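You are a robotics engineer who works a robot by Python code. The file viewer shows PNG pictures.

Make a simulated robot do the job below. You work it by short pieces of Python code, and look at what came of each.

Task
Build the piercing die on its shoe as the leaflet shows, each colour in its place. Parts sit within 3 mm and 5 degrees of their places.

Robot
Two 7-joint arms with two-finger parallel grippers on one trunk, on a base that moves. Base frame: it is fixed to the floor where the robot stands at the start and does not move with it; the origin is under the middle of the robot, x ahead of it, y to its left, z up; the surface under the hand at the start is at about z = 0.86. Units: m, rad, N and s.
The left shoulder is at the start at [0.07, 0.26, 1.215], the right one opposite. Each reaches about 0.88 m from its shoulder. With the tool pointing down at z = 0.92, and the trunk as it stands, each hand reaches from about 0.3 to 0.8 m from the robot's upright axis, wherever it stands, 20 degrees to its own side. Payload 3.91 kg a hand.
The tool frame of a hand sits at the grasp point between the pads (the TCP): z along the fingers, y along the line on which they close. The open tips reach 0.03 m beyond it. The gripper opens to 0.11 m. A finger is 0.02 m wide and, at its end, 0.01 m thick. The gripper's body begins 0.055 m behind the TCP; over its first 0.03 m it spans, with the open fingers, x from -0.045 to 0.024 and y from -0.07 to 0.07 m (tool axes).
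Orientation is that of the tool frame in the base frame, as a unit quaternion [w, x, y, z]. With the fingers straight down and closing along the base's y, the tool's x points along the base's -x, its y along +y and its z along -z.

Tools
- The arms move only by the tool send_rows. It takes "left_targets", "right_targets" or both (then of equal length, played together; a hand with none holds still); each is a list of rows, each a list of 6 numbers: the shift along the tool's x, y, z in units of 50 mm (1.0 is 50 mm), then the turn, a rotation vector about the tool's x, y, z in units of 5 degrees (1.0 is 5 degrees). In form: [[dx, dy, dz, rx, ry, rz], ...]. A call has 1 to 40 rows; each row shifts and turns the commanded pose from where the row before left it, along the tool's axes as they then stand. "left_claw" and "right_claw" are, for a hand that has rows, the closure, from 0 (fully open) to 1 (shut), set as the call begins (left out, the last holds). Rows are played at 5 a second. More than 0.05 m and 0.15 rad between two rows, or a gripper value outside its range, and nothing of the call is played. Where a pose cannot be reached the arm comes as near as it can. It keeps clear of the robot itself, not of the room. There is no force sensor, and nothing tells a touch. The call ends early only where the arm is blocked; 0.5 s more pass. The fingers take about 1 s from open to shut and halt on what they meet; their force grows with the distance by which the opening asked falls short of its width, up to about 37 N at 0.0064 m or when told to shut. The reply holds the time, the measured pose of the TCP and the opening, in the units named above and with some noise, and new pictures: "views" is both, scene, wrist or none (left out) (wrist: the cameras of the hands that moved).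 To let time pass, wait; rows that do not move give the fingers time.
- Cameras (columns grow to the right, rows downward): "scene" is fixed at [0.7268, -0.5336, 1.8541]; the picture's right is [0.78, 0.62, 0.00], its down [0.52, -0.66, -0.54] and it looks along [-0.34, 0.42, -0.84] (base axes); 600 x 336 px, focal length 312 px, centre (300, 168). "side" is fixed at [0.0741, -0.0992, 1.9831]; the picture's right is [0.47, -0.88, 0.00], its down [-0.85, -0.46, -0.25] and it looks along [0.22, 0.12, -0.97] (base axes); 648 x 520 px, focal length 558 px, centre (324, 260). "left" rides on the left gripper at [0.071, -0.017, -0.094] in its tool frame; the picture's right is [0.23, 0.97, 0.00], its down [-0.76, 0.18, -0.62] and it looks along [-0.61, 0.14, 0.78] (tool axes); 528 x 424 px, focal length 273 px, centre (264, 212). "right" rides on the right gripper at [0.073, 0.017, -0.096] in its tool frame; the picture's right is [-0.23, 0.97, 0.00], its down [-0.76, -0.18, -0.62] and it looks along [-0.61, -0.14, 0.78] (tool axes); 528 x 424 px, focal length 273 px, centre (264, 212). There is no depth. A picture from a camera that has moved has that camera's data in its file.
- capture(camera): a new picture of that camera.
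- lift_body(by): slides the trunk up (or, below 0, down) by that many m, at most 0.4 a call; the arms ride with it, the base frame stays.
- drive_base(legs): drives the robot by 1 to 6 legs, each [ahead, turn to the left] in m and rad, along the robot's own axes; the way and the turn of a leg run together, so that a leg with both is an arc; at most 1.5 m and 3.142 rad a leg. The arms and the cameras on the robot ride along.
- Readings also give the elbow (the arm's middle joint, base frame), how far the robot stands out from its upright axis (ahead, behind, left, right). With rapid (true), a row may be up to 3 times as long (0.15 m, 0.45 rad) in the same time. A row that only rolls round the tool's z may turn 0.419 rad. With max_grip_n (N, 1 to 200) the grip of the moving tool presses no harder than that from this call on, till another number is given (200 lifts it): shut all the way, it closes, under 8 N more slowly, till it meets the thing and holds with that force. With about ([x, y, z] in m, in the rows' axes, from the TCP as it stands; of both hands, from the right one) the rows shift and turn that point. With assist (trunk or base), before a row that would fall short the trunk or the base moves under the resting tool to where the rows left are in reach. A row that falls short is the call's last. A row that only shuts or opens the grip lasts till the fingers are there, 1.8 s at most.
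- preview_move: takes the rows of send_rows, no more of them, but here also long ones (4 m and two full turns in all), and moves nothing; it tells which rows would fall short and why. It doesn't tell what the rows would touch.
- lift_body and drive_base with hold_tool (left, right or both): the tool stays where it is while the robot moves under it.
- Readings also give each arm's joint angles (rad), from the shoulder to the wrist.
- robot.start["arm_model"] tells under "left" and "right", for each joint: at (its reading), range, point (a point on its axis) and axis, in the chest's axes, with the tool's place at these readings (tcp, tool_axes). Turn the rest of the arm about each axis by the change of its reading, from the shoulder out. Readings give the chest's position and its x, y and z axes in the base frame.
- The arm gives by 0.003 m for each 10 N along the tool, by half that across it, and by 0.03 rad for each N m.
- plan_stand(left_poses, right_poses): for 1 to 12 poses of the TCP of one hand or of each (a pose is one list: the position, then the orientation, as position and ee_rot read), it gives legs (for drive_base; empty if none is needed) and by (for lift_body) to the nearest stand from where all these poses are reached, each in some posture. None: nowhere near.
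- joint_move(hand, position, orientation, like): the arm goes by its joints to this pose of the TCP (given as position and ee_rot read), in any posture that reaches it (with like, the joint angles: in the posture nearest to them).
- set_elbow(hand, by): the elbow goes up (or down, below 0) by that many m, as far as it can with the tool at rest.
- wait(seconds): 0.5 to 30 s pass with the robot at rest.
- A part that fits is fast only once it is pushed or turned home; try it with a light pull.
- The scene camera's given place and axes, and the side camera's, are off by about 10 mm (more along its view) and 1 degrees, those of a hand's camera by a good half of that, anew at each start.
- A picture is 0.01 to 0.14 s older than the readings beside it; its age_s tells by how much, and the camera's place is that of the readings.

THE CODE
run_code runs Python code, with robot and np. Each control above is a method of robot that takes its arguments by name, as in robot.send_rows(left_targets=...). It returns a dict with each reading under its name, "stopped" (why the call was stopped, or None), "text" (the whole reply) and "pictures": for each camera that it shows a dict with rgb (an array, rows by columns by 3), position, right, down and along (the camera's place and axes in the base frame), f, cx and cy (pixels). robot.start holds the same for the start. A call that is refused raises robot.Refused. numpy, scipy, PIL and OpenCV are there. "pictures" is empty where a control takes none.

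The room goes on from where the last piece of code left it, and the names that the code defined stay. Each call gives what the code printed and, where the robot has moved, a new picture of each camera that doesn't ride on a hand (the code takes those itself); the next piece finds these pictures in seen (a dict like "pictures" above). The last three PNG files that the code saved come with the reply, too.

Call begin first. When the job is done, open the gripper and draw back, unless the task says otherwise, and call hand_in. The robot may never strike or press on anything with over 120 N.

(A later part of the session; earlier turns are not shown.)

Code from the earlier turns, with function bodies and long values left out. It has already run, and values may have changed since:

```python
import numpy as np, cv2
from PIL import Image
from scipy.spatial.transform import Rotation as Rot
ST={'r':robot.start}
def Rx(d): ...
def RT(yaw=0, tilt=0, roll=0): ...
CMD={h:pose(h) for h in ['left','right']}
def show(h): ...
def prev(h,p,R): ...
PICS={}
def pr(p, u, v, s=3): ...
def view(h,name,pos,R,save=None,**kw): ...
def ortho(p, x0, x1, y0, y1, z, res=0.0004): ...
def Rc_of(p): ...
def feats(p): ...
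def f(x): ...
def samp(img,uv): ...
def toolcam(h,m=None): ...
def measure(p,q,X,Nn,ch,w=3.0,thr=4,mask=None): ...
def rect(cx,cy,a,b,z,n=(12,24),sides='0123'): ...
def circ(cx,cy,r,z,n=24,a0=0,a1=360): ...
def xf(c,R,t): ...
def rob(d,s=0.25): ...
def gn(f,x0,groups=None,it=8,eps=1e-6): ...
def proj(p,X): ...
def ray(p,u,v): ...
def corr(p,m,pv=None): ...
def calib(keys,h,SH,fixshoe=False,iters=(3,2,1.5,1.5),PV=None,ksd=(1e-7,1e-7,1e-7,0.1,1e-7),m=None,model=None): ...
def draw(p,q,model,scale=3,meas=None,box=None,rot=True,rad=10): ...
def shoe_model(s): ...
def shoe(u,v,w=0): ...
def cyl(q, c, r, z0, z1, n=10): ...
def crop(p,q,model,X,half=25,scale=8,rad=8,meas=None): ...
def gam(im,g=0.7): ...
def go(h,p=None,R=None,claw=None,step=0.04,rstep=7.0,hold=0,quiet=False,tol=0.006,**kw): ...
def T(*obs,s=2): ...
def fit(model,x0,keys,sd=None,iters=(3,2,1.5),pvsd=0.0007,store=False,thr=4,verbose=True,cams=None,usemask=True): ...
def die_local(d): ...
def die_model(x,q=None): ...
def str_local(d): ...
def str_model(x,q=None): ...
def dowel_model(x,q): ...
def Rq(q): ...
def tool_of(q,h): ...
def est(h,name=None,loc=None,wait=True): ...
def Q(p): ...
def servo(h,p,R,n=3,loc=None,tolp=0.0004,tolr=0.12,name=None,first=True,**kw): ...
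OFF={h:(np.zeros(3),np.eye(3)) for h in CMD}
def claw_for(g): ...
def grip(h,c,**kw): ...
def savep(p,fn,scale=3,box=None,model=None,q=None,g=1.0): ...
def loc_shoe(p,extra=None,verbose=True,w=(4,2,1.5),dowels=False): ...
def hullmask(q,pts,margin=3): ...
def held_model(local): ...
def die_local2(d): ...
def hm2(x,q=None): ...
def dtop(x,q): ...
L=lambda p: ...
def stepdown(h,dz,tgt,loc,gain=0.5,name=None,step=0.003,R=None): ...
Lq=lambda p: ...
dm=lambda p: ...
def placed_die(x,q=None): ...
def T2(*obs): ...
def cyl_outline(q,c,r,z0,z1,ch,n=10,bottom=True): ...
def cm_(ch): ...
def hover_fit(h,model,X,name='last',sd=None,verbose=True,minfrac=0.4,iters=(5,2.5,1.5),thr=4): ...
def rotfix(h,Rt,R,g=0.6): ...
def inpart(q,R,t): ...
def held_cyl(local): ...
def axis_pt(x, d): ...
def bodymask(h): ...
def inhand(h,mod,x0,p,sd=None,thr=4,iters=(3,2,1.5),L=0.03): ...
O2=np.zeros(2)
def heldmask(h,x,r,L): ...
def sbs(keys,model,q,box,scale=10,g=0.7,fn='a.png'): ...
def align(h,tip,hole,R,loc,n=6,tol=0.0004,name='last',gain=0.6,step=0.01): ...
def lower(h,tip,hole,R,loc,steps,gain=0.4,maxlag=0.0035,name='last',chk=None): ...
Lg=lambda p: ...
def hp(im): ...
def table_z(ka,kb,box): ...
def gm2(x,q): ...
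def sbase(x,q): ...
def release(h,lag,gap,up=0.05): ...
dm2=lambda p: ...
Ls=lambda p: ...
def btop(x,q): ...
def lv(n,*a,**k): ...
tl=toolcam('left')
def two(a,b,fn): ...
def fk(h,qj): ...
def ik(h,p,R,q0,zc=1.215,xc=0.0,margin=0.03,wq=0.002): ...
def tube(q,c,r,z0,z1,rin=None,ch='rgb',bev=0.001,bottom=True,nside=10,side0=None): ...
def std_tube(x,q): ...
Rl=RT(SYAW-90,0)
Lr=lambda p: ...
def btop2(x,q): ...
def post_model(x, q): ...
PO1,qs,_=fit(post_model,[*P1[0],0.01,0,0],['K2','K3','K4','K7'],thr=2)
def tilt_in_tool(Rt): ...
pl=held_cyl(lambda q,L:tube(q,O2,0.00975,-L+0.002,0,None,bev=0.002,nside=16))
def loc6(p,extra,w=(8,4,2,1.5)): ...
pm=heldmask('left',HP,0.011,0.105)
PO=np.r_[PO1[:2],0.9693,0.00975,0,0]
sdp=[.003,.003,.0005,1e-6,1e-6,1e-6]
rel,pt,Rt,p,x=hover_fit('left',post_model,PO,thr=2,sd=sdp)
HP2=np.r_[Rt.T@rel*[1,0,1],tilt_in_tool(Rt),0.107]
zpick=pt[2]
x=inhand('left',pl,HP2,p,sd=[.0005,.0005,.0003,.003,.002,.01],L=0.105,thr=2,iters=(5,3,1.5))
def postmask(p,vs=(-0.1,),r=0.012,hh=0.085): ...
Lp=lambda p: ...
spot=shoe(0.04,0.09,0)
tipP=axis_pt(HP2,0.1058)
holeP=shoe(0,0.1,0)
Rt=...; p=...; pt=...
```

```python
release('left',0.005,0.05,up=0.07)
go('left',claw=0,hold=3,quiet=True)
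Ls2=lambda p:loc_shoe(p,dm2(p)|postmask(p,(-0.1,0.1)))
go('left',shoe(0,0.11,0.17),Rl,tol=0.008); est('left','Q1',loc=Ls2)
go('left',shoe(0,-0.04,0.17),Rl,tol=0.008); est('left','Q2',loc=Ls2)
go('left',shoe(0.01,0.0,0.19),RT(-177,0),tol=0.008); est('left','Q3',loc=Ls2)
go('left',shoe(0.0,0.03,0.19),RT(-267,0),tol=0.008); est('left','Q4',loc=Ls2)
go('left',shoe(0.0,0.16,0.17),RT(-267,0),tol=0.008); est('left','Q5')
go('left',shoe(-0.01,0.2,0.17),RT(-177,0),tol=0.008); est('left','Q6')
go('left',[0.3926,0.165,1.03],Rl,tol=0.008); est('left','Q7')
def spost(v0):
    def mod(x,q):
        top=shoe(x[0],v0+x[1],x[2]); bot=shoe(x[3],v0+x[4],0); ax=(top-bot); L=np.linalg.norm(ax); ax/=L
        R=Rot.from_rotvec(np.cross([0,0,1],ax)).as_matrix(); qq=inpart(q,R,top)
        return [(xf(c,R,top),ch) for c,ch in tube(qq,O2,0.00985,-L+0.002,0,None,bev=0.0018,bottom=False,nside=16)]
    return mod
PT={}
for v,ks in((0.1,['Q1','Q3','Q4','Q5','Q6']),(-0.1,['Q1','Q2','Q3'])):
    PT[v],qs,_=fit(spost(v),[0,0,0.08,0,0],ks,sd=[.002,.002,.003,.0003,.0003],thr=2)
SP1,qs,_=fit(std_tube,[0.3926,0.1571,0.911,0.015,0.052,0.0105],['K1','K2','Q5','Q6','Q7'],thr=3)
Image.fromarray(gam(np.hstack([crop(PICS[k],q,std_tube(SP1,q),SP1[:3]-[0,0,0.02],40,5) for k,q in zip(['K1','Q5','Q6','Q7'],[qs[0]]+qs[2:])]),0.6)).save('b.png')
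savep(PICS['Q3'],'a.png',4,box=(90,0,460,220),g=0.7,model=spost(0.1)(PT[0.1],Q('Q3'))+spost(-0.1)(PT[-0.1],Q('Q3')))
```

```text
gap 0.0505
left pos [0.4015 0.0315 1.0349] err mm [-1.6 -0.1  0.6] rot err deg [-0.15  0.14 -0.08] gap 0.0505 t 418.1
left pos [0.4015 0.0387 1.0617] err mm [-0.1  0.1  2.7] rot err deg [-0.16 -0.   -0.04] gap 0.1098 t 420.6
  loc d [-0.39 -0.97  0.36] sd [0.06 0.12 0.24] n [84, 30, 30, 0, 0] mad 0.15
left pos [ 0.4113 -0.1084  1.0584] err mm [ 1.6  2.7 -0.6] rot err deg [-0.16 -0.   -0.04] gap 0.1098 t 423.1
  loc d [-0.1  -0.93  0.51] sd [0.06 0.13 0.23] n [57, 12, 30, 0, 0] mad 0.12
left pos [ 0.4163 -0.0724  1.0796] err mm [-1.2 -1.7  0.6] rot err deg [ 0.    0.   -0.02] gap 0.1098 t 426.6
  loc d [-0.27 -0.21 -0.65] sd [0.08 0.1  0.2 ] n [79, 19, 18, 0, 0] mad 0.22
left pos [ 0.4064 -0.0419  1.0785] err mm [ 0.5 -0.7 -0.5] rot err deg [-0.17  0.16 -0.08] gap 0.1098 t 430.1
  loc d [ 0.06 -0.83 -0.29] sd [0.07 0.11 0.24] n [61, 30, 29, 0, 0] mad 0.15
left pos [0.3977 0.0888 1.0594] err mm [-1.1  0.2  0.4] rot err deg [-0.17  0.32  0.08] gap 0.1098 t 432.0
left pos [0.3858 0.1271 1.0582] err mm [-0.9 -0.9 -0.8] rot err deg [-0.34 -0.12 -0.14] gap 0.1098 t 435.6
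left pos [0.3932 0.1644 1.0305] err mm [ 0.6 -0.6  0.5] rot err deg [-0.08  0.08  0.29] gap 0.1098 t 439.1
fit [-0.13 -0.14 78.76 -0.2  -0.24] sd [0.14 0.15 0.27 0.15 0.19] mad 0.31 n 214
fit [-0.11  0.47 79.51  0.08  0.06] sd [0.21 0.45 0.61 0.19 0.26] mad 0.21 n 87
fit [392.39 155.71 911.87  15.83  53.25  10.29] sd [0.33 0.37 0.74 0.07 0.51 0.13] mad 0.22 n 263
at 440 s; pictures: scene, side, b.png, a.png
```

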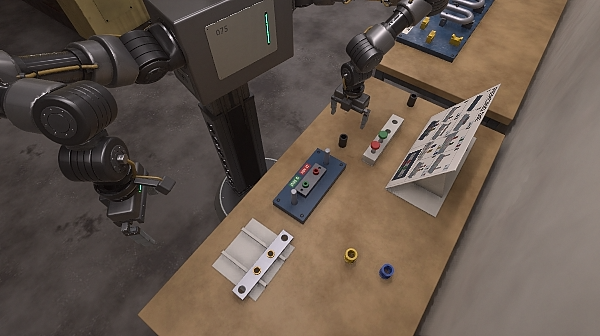

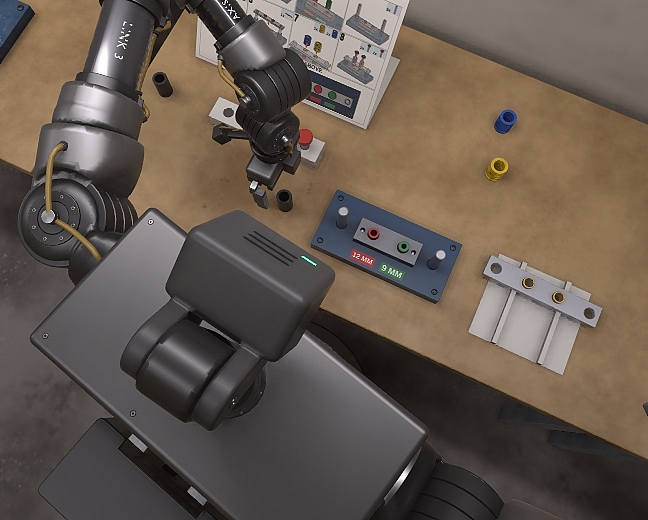

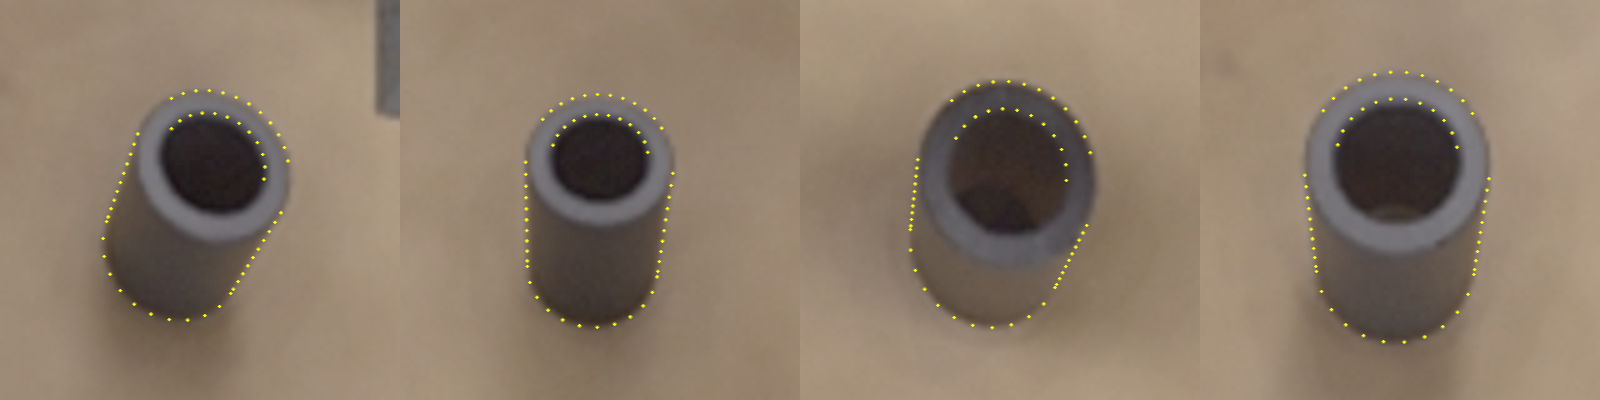

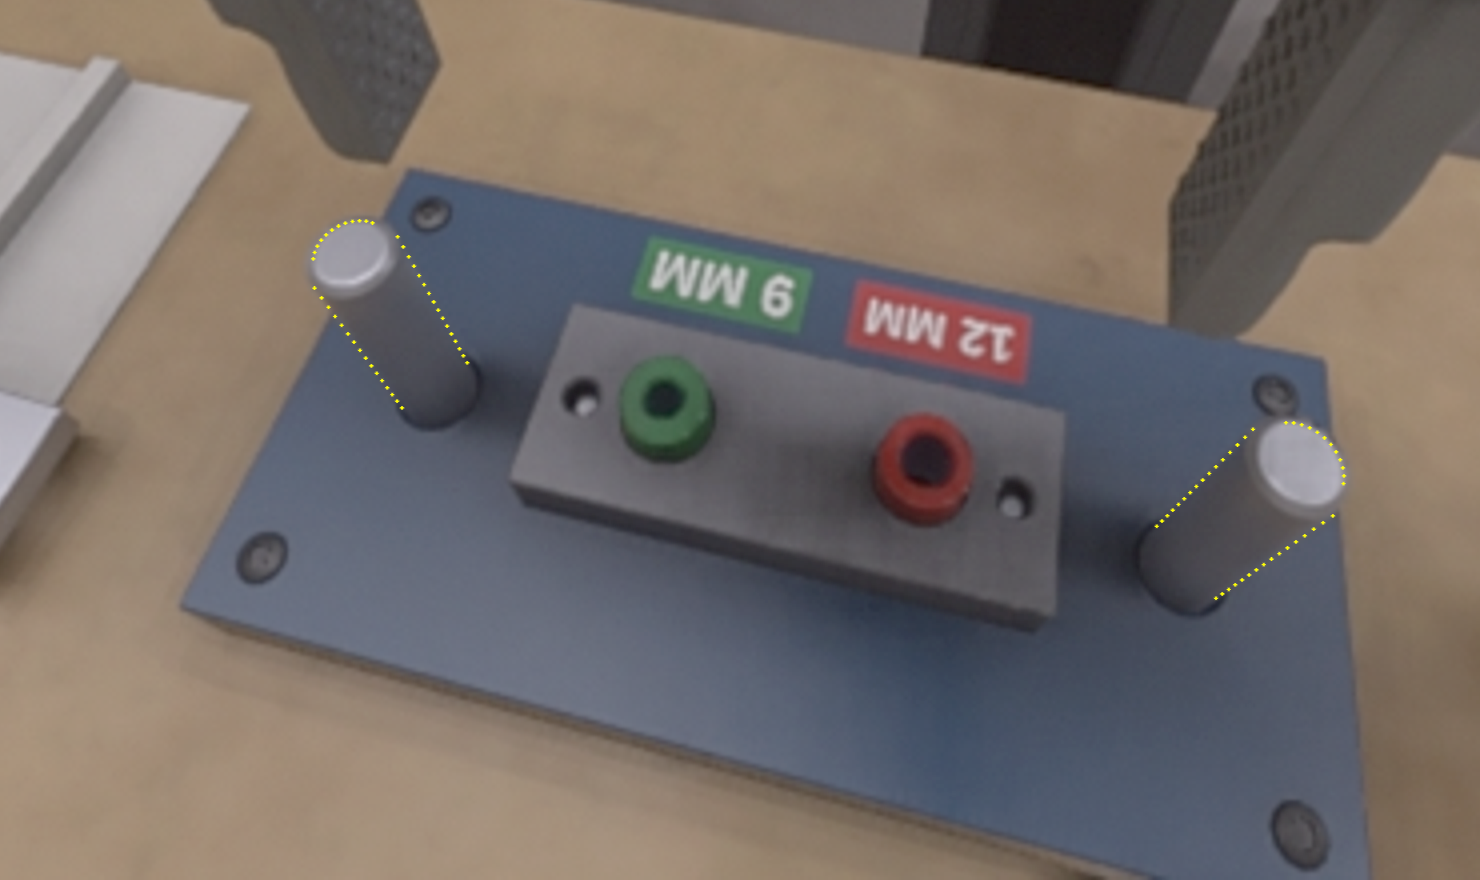

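```python
def approach(h,model,X,R,ztop,gap,hover=0.05,sd=None,thr=4,fn='a.png',tolxy=0.0007):
    """bring the hand down so that the part's top is at tool z = ztop"""
    sd=sd or [.003,.003,.0005]+[1e-6]*(len(X)-3); X=np.array(X,float)
    go(h,[X[0],X[1],X[2]+hover+0.01],R,claw=claw_for(gap),step=0.02,tol=0.008,hold=2,quiet=True)
    rel,pt,Rt,p,x=hover_fit(h,model,X,sd=sd,thr=thr); X[:2]=x[:2]
    go(h,CMD[h][0]+[rel[0]*.8,rel[1]*.8,rel[2]+0.037],rotfix(h,Rt,R),step=0.01,tol=0.008,quiet=True)
    rel,pt,Rt,p,x=hover_fit(h,model,X,sd=sd,thr=thr)
    if np.hypot(*rel[:2])>0.005: raise RuntimeError('off centre')
    go(h,CMD[h][0]+[rel[0]*.6,rel[1]*.6,rel[2]+ztop],rotfix(h,Rt,R),step=0.008,tol=0.008,quiet=True)
    for i in range(4):
        rel,pt,Rt,p,x=hover_fit(h,model,X,sd=sd,thr=thr)
        er=np.degrees(Rot.from_matrix(Rt@R.T).as_rotvec())
        if (np.hypot(*rel[:2])<tolxy and abs(rel[2]+ztop)<0.0015 and np.abs(er[:2]).max()<0.3) or i==3: break
        go(h,CMD[h][0]+[rel[0]*.6,rel[1]*.6,(rel[2]+ztop)*.6],rotfix(h,Rt,R,0.5),tol=0.008,quiet=True)
    print(pt,er,ST['r'][h+'_joint angles'])
    savep(p,fn,5,box=(170,80,370,280),model=model(x,Q(p)),g=0.7)
    return rel,pt,Rt,p,x
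SP1[4]=0.0533
rel,pt,Rt,p,x=approach('left',std_tube,SP1,Rl,0.005,0.06)
```

```text
part [0.3918 0.1567 0.9119] - tcp (base) [  0.06   1.98 -60.76] in tool [ 2.02  0.13 60.75] edges 56/56
 part [0.3913 0.1556 0.9114] - tcp (base) [  0.81   0.09 -36.97] in tool [ 0.04  0.85 36.97] edges 55/56
 part [0.392  0.1562 0.9105] - tcp (base) [-1.02  0.16 -5.03] in tool [ 0.22 -1.    5.03] edges 52/56
 part [0.3927 0.1554 0.9107] - tcp (base) [ 0.45  0.46 -5.23] in tool [0.44 0.48 5.23] edges 52/56
[0.3923 0.1549 0.9159] [-0.0598  0.011  -0.0715] [1.447, 0.524, -2.18, 2.152, -1.038, -0.442, 1.78]
at 446 s; pictures: scene, side, a.png
```

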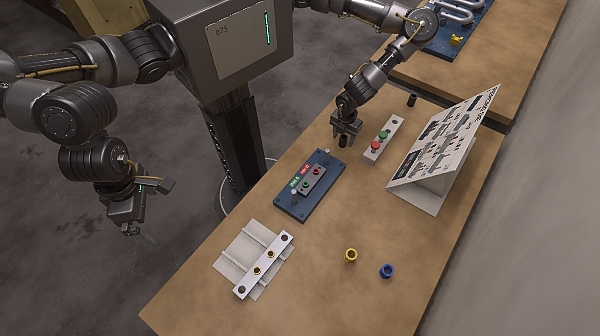

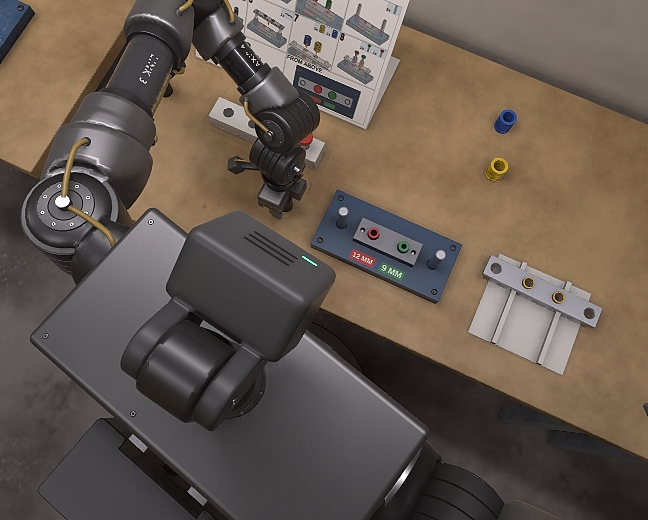

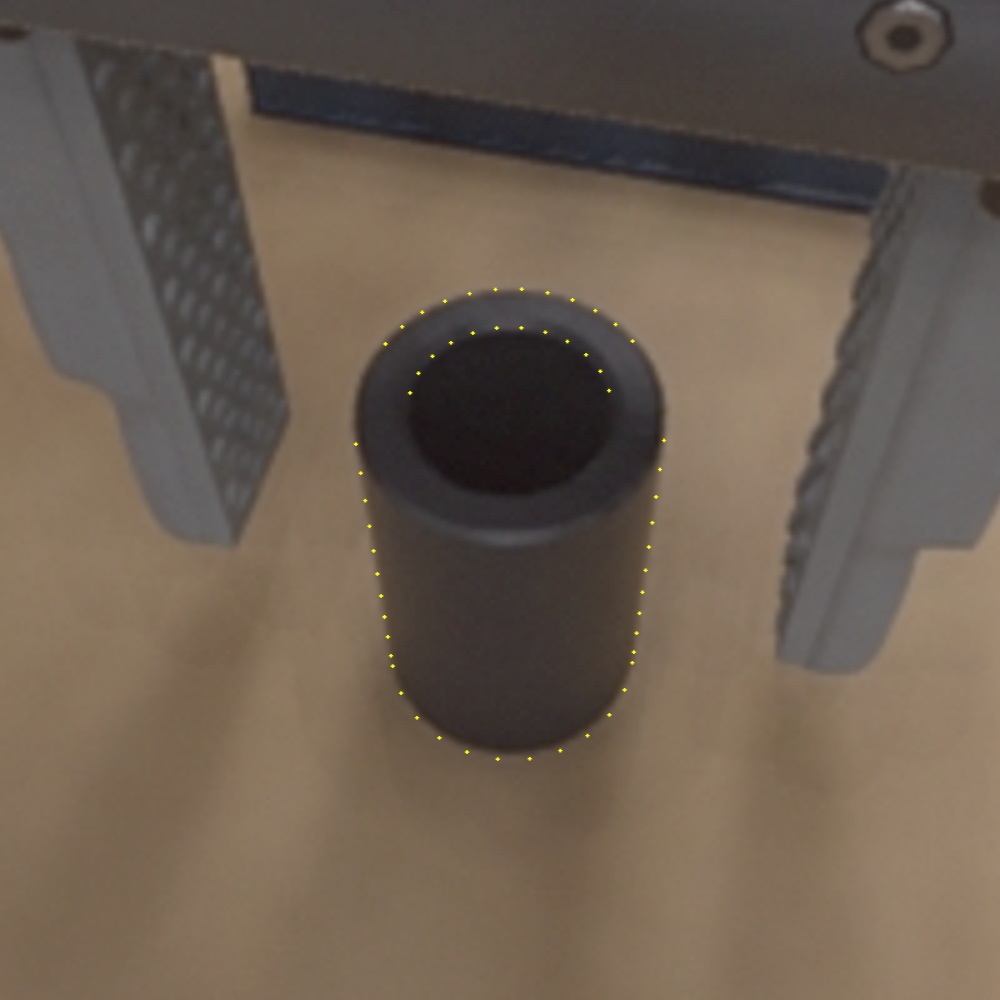

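```python
PICS['S1']=p
SP1b,qs,_=fit(std_tube,SP1,['K1','K2','Q5','Q6','Q7','S1'],thr=3)
pt_c,_=tool_of(qs[-1],'left'); relS=Rt.T@(SP1b[:3]-pt_c); print('in tool',relS*1000)
grip('left',1.0,max_grip_n=30)
pt,Rt,p=est('left','S2')
sl=held_cyl(lambda q:tube(q,O2,SP1b[3],-SP1b[4],0,SP1b[5]))
HS=inhand('left',sl,np.r_[relS*[1,0,1],tilt_in_tool(Rt)],p,sd=[.001,.001,.0004,.002,.002],L=0.052,thr=3)
print('tcp-table',pt[2]-0.8585)
go('left',CMD['left'][0]+[0,0,0.16],step=0.02,tol=0.008)
pt,Rt,p=est('left','S3')
inhand('left',sl,HS,p,L=0.052,thr=3)
sbs(['S2','S3'],sl(HS,tl),tl,(228,120,308,232),9,g=0.6)
go('left',shoe(0,-0.1,0.18),Rl,step=0.03,tol=0.008)
```

```text
fit [392.44 155.46 910.86  15.89  52.38  10.3 ] sd [0.29 0.34 0.61 0.06 0.37 0.09] mad 0.25 n 319
in tool [-0.1055  0.622   6.0304]
gap 0.0313
   in hand top [0.03 0.08 6.03] tilt [-0.13 -0.  ] tip [ 0.03  0.2  58.03] edges 50/56 []
tcp-table 0.057175199203630456
left pos [0.3932 0.1569 1.0753] err mm [ 0.9 -0.5 -0.8] rot err deg [-0.04  0.23 -0.05] gap 0.0313 t 450.9
   in hand top [ 0.7  -0.1   5.34] tilt [-0.26 -0.7 ] tip [ 0.06  0.13 57.34] edges 46/56 []
left pos [ 0.4132 -0.1721  1.0685] err mm [ 0.2 -1.  -0.5] rot err deg [-0.08  0.08 -0.04] gap 0.0313 t 454.3
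at 454 s; pictures: scene, side, a.png
```

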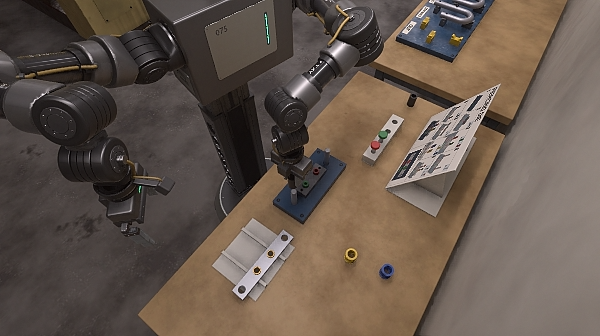

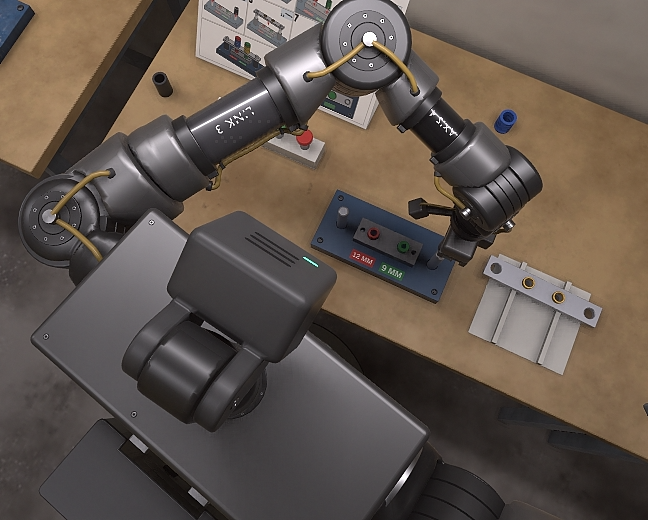

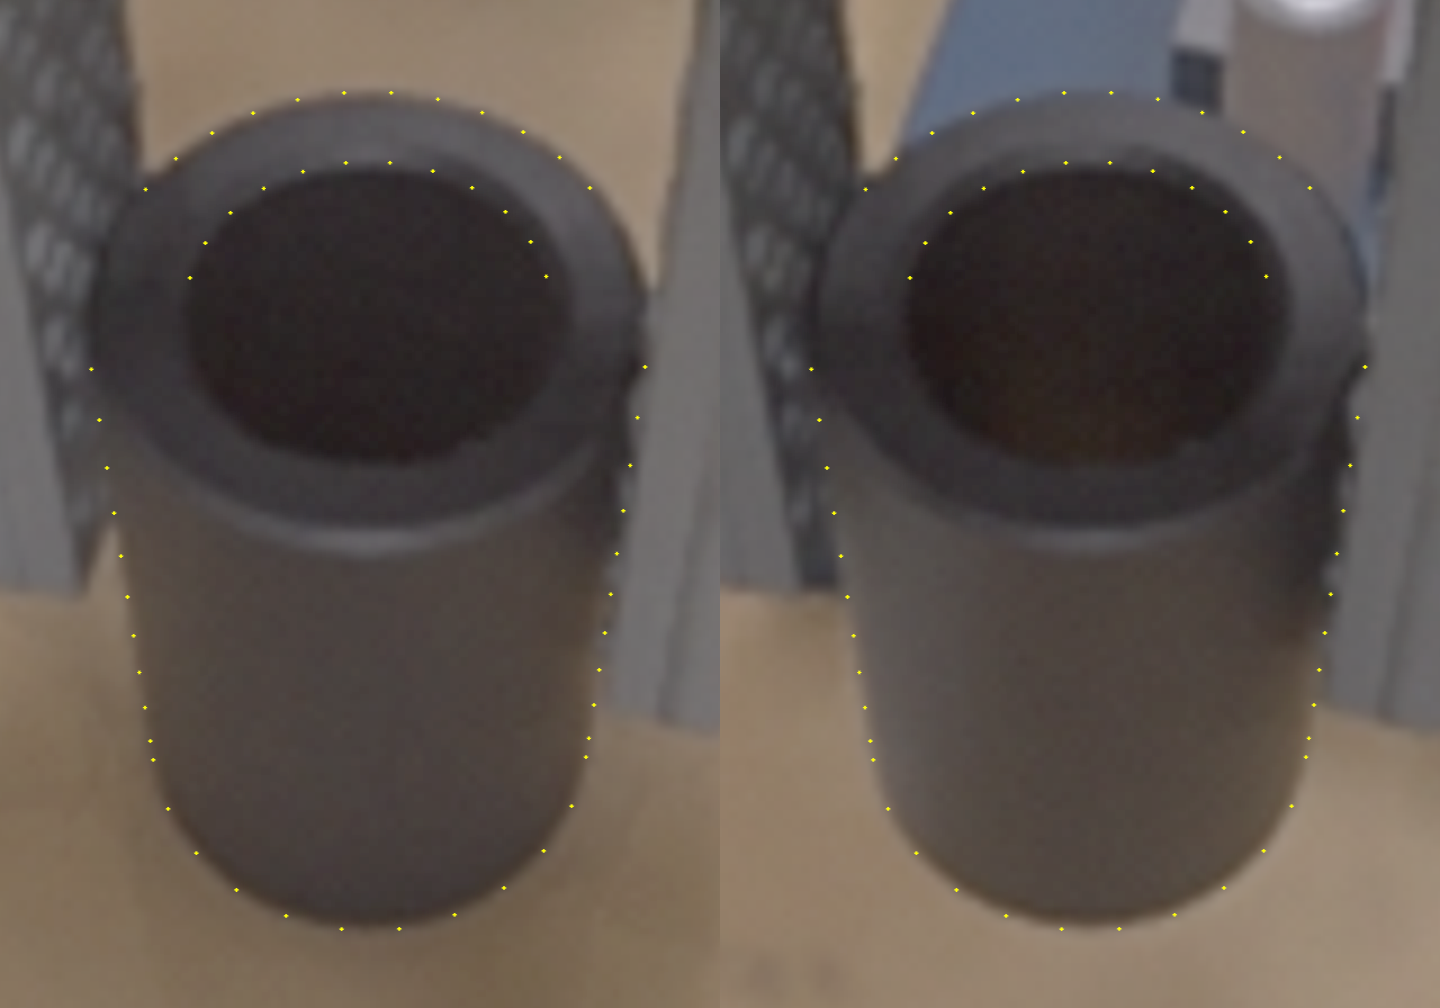

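```python
tipS=axis_pt(HS,0.052); sm=heldmask('left',HS,0.017,0.053)
Lsp=lambda p:loc_shoe(p,dm2(p)|sm|postmask(p,(-0.1,0.1)),verbose=False)
OFF['left']=(np.array([0,0.001,0.0005]),np.eye(3))
topF=shoe(0,-0.0998,0.0795)
pt,Rt,p=align('left',tipS,topF+[0,0,0.005],Rl,Lsp,tol=0.0005)
savep(p,'b.png',5,box=(170,20,370,240),g=0.7,model=spost(-0.1)(PT[-0.1],Q(p)))
pt,Rt,p=lower('left',tipS,topF,Rl,Lsp,[0.003,0.003,0.003,0.004,0.005],maxlag=0.003)
savep(p,'a.png',5,box=(170,20,370,240),g=0.7)
```

```text
align err [ 0.19  0.64 -0.27] deg [ 0.01 -0.12  0.08]
 align err [ 0.61  0.06 -0.64] deg [ 0.01 -0.11  0.08]
 align err [ 0.4   0.46 -0.89] deg [ 0.01 -0.08  0.05]
 align err [-0.54  0.15 -1.05] deg [ 0.   -0.01 -0.  ]
 align err [-0.58 -0.05  0.38] deg [-0.04 -0.19 -0.05]
 align err [-0.31 -0.12  0.06] deg [-0.04 -0.17 -0.08]
 tip [-1.23 -0.73  1.75] lag -0.2 cmd-true [0.7 2.5] rot [ 0.01  0.11 -0.  ] gap 0.0313
 tip [-0.92  0.63 -0.97] lag 0.1 cmd-true [0.9 1.4] rot [0.05 0.1  0.  ] gap 0.0313
 tip [-0.5   0.03 -2.79] lag 1.3 cmd-true [0.9 1.7] rot [-0.04  0.    0.01] gap 0.0313
 tip [-0.42  0.16 -6.87] lag 1.2 cmd-true [0.9 1.7] rot [ 0.09  0.1  -0.  ] gap 0.0313
 tip [  0.21   0.52 -11.87] lag 1.2 cmd-true [0.5 1.2] rot [-0.04  0.05  0.02] gap 0.0313
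at 468 s; pictures: scene, side, b.png, a.png
```

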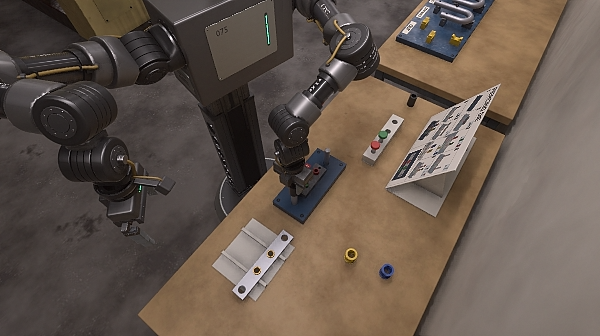

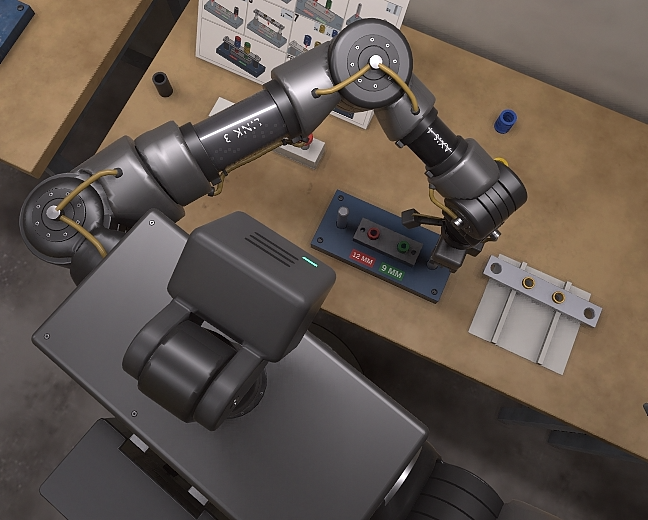

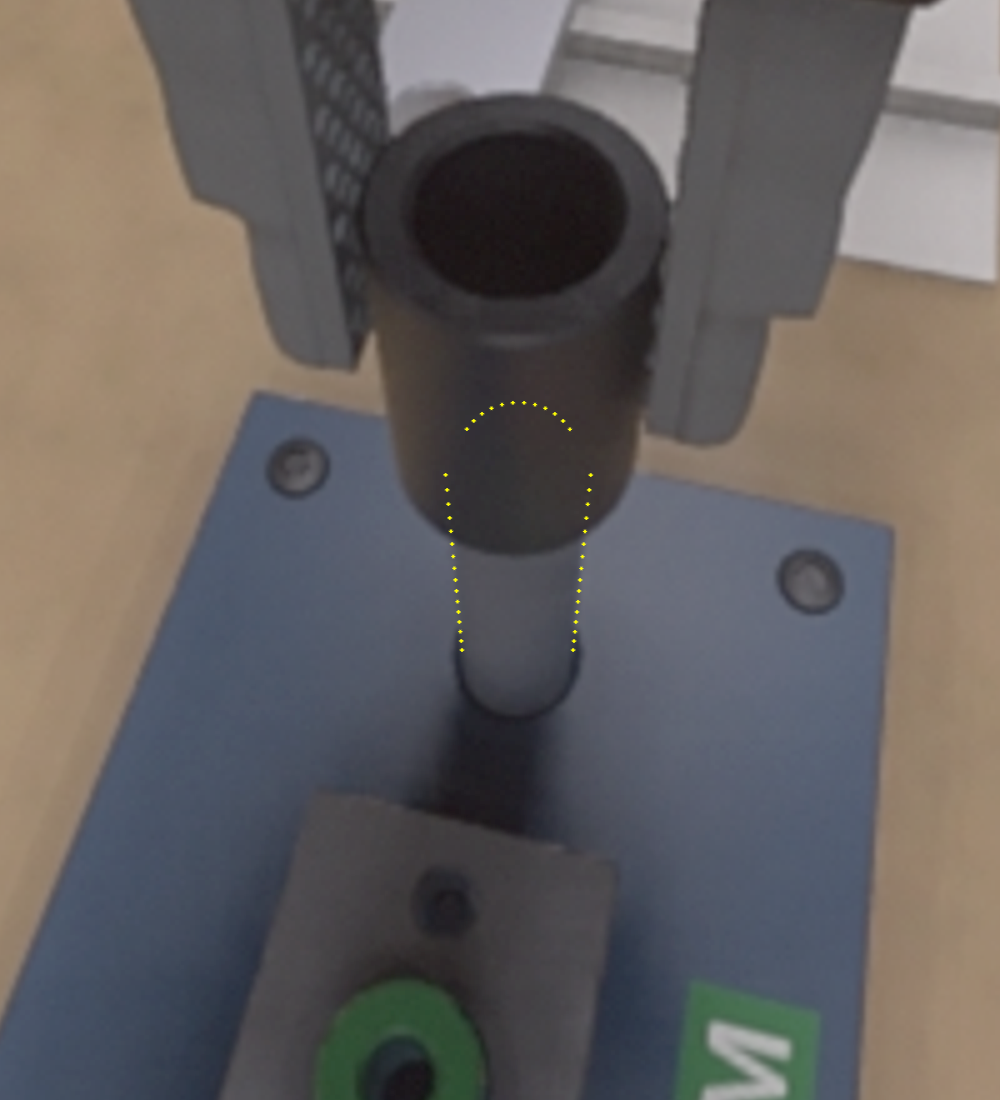

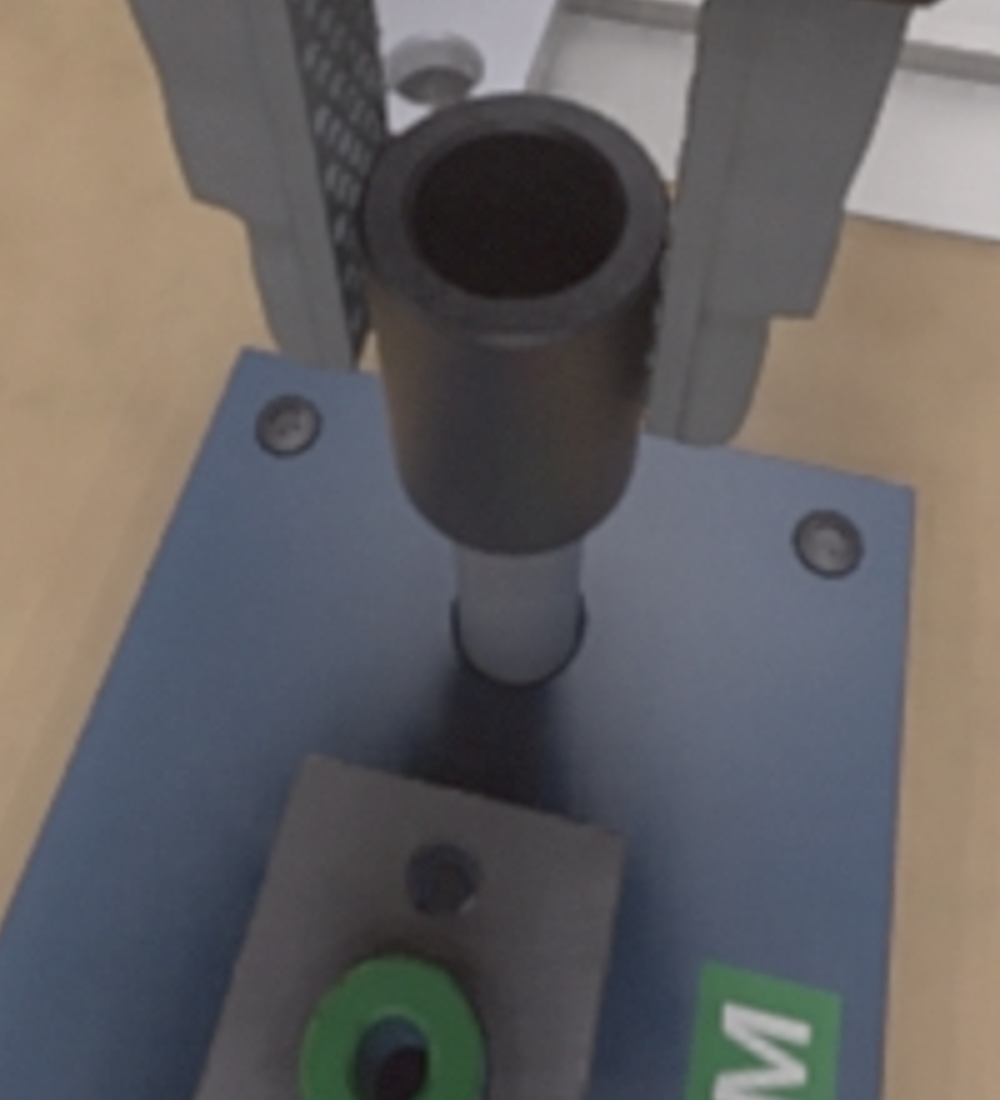

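```python
baseF=shoe(0,-0.0998,0)
pt,Rt,p=lower('left',tipS,baseF,Rl,Lsp,[0.006]+[0.008]*7+[0.003,0.002,0.002,0.002,0.002],gain=0.25,maxlag=0.004)
print(pt)
savep(p,'a.png',5,box=(170,70,370,270),g=0.7)
```

```text
tip [ 0.76  0.34 59.64] lag -0.8 cmd-true [-0.1  1.3] rot [0.02 0.03 0.05] gap 0.0313
 tip [-0.94  1.02 53.07] lag 0.6 cmd-true [1.5 0.5] rot [ 0.04 -0.06  0.07] gap 0.0313
 tip [-0.52  0.58 45.39] lag 0.9 cmd-true [1.2 0.6] rot [-0.05  0.08  0.02] gap 0.0313
 tip [-0.5   0.66 36.46] lag 0.0 cmd-true [1.3 0.4] rot [-0.09  0.02  0.01] gap 0.0313
 tip [-0.2   0.15 28.1 ] lag -0.3 cmd-true [1.2 0.7] rot [-0.06 -0.02  0.03] gap 0.0313
 tip [ 0.83 -0.02 20.63] lag 0.2 cmd-true [0.3 0.9] rot [ 0.04 -0.1  -0.13] gap 0.0313
Traceback (most recent call last):
  File "code20", line 11, in est
    d=loc(p); p['pv'][:3]+=d; pt=pt+d
  File "code69", line 3, in <lambda>
    Lsp=lambda p:loc_shoe(p,dm2(p)|sm|postmask(p,(-0.1,0.1)),verbose=False)
                 ~~~~~~~~^^^^^^^^^^^^^^^^^^^^^^^^^^^^^^^^^^^^^^^^^^^^^^^^^^
  File "code22", line 16, in loc_shoe
    r=res(d); J=np.stack([(res(d+e)-r)/1e-6 for e in np.eye(3)*1e-6],1); wt=1/(1+(r/(0.2*ww))**2)/0.5**2
  File "code22", line 14, in res
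    return np.concatenate([((proj(q,c[0][i])-e)*n).sum(1) for (c,ch),(i,e,n) in zip(mod,ME) if len(i)])
           ~~~~~~~~~~~~~~^^^^^^^^^^^^^^^^^^^^^^^^^^^^^^^^^^^^^^^^^^^^^^^^^^^^^^^^^^^^^^^^^^^^^^^^^^^^^^
ValueError: need at least one array to concatenate
at 478 s; pictures: scene, side
```

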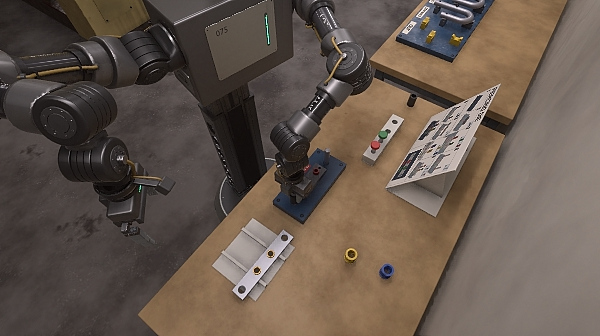

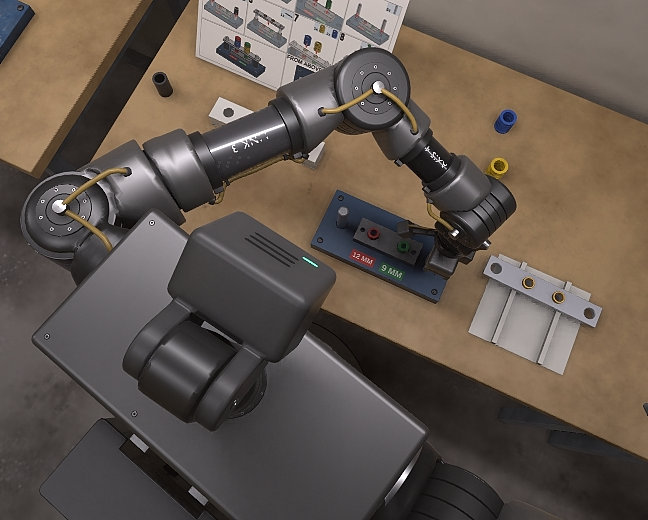

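```python
def hullmask(q,pts,margin=3):
    pts=np.array(pts,float); m=np.zeros((424,528),np.uint8)
    w=(pts-q['position'])@q['along']; fr=pts[w>0.02]; bk=pts[w<=0.02]
    if len(fr)==0: return m>0
    ex=[a+(b-a)*((a-q['position'])@q['along']-0.02)/((a-b)@q['along']) for a in fr for b in bk]
    P=np.vstack([fr]+([ex] if ex else []))
    cv2.fillPoly(m,[cv2.convexHull(np.clip(proj(q,P),-8000,8000).astype(np.int32))],1)
    return cv2.dilate(m,np.ones((2*margin+1,)*2,np.uint8))>0
pt,Rt,p=est('left','last',loc=lambda p:loc_shoe(p,dm2(p)|sm|postmask(p,(-0.1,0.1)))); ST['pt']=pt; ST['Rt']=Rt
print((pt+Rt@tipS-baseF)*1000)
pt,Rt,p=lower('left',tipS,baseF,Rl,Lsp,[0.006,0.004,0.002,0.002,0.002,0.002,0.002],gain=0.25,maxlag=0.004)
print(pt)
savep(p,'a.png',5,box=(170,70,370,270),g=0.7)
```

```text
loc d [ 0.52 -0.44 -0.04] sd [0.05 0.12 0.15] n [31, 0, 15, 0, 0] mad 0.11
[ 0.645   0.1692 12.4532]
 tip [ 0.47 -0.12  6.36] lag -0.1 cmd-true [0.7 1.1] rot [ 0.1  -0.34 -0.  ] gap 0.0313
 tip [ 0.25 -0.28  1.67] lag -0.8 cmd-true [0.8 1.3] rot [ 0.12 -0.26 -0.06] gap 0.0313
 tip [-0.   -0.01 -0.03] lag -0.5 cmd-true [0.7 0.8] rot [-0.19  0.06  0.04] gap 0.0313
 tip [-0.41 -0.54 -0.76] lag 0.8 cmd-true [1.2 1.3] rot [-0.17 -0.04 -0.  ] gap 0.0313
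 tip [-0.46 -0.51 -0.83] lag 2.7 cmd-true [1.3 1.5] rot [-0.04  0.04 -0.  ] gap 0.0313
 tip [-0.5  -0.56 -0.91] lag 4.6 cmd-true [1.5 1.6] rot [-0.07  0.   -0.05] gap 0.0313
 contact
[ 0.4123 -0.1714  0.9461]
at 485 s; pictures: scene, side, a.png
```

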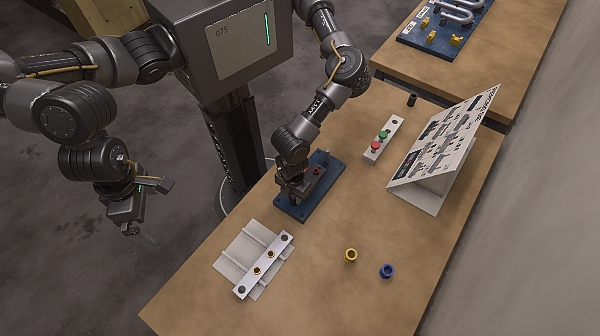

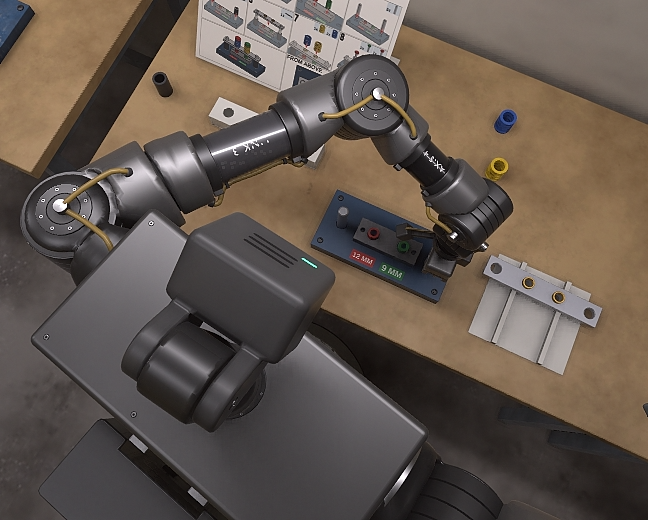

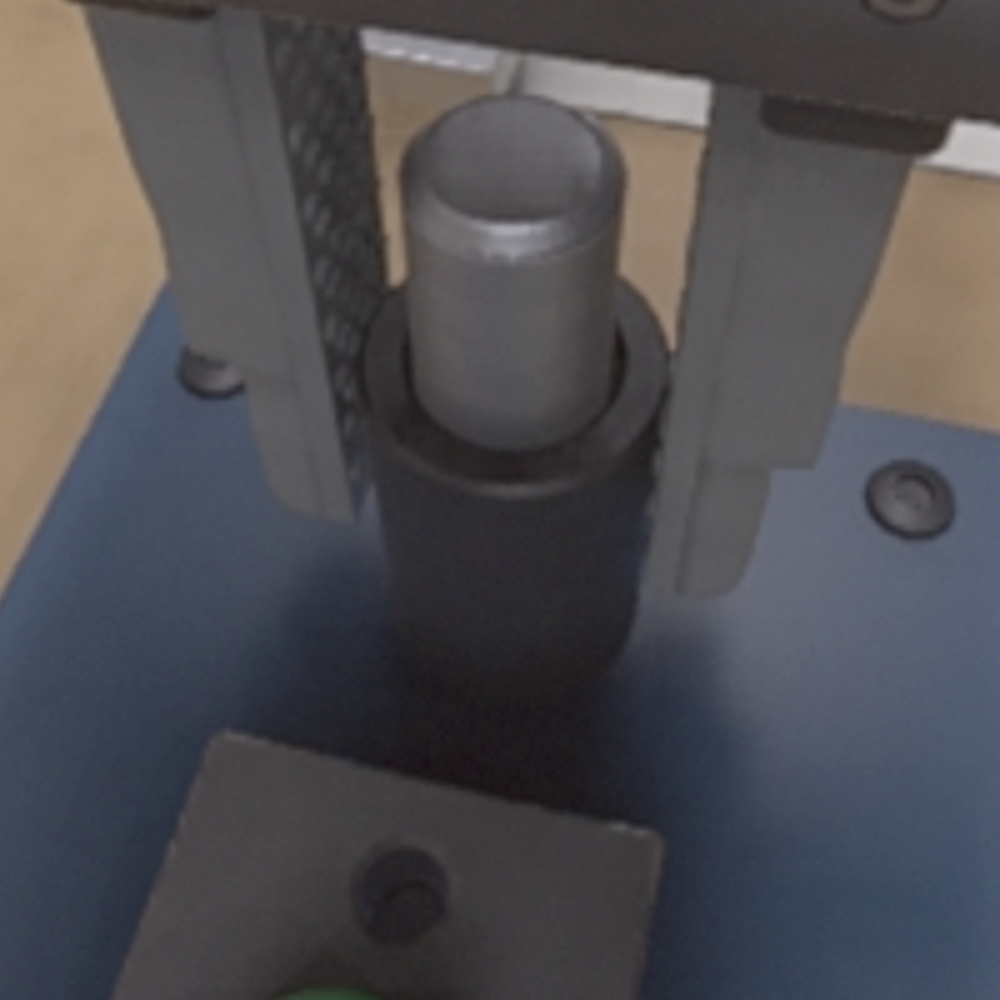

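```python
release('left',0.005,0.06,up=0.11)
go('left',shoe(0,0.12,0.18),Rl,step=0.04,tol=0.008)
SP2,qs,_=fit(std_tube,[0.4988,0.5189,0.911,*SP1b[3:]],['K3','K4','K5'],sd=[.01,.01,.001,1e-6,1e-6,1e-6],thr=3)
prev('left',[SP2[0],SP2[1],1.03],Rl)
go('left',[0.47,0.40,1.04],Rl,step=0.04,tol=0.008)
prev('left',[SP2[0],SP2[1],0.915],Rl)
go('left',[SP2[0],SP2[1],1.0],Rl,step=0.03,tol=0.008)
est('left','S4'); savep(PICS['S4'],'a.png',2,box=(0,0,528,300),model=std_tube(SP2,Q('S4')))
```

```text
gap 0.0605
left pos [ 0.4134 -0.1697  1.0572] err mm [-0.4  0.1  1.6] rot err deg [-0.13  0.22  0.09] gap 0.0605 t 490.0
left pos [0.4016 0.0481 1.0706] err mm [ 0.6 -0.5  1.6] rot err deg [-0.17  0.16 -0.04] gap 0.0605 t 491.8
fit [500.91 520.24 910.1   15.89  52.38  10.3 ] sd [0.51 0.45 0.51 0.   0.   0.  ] mad 0.27 n 171
every row is in reach
left pos [0.4696 0.4    1.0384] err mm [-0.4  0.  -1.6] rot err deg [-0.17  0.16 -0.04] gap 0.0605 t 494.2
every row is in reach
left pos [0.5011 0.5182 0.9988] err mm [ 0.2 -2.  -1.2] rot err deg [-0.25  0.24 -0.04] gap 0.0605 t 495.7
at 496 s; pictures: scene, side, a.png
```

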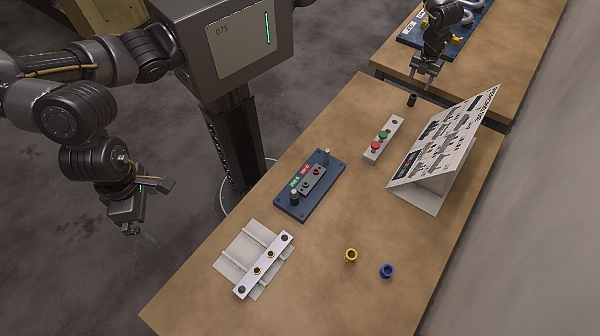

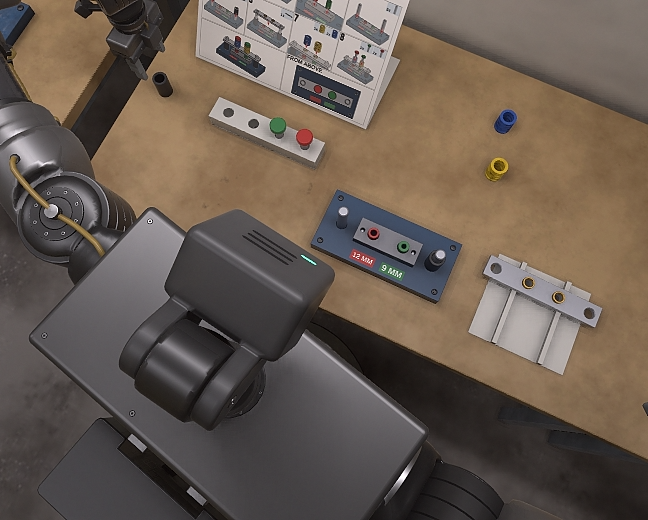

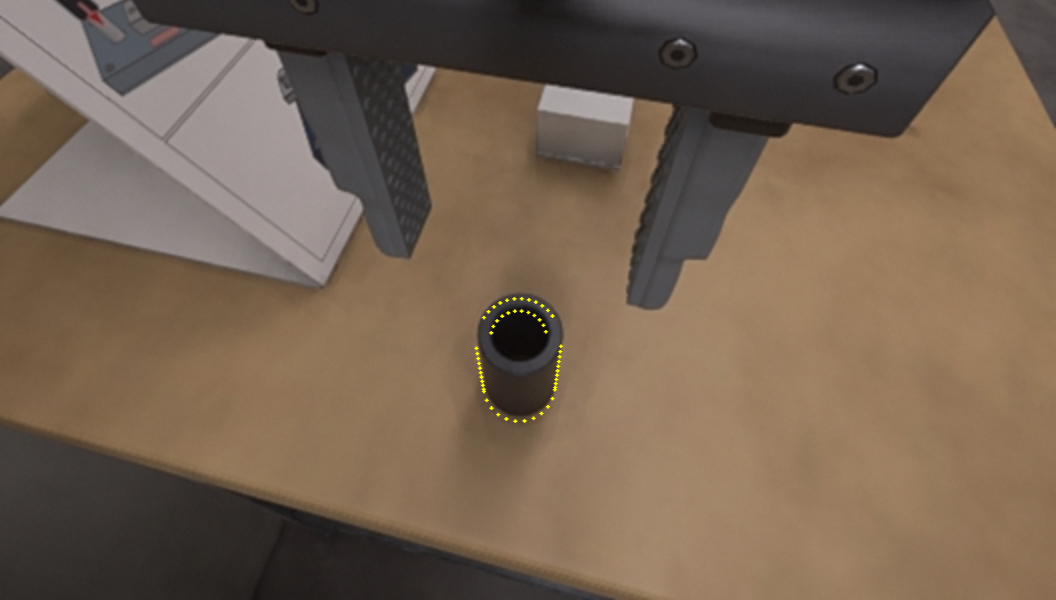

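```python
SP2[2]=0.9107
rel,pt,Rt,p,x=approach('left',std_tube,SP2,Rl,0.006,0.06)
```

```text
part [0.5002 0.5194 0.9106] - tcp (base) [  0.89  -0.67 -58.32] in tool [-0.55  0.94 58.32] edges 56/56
 part [0.5011 0.5193 0.9102] - tcp (base) [  0.14  -1.47 -37.83] in tool [-1.45  0.06 37.83] edges 56/56
 part [0.5005 0.5184 0.9095] - tcp (base) [ 0.58  0.36 -7.  ] in tool [0.35 0.61 7.  ] edges 51/56
[0.4999 0.518  0.9165] [-0.1431  0.0888 -0.0258] [1.47, 1.257, -2.14, 1.484, -0.908, 0.024, 0.487]
at 502 s; pictures: scene, side, a.png
```

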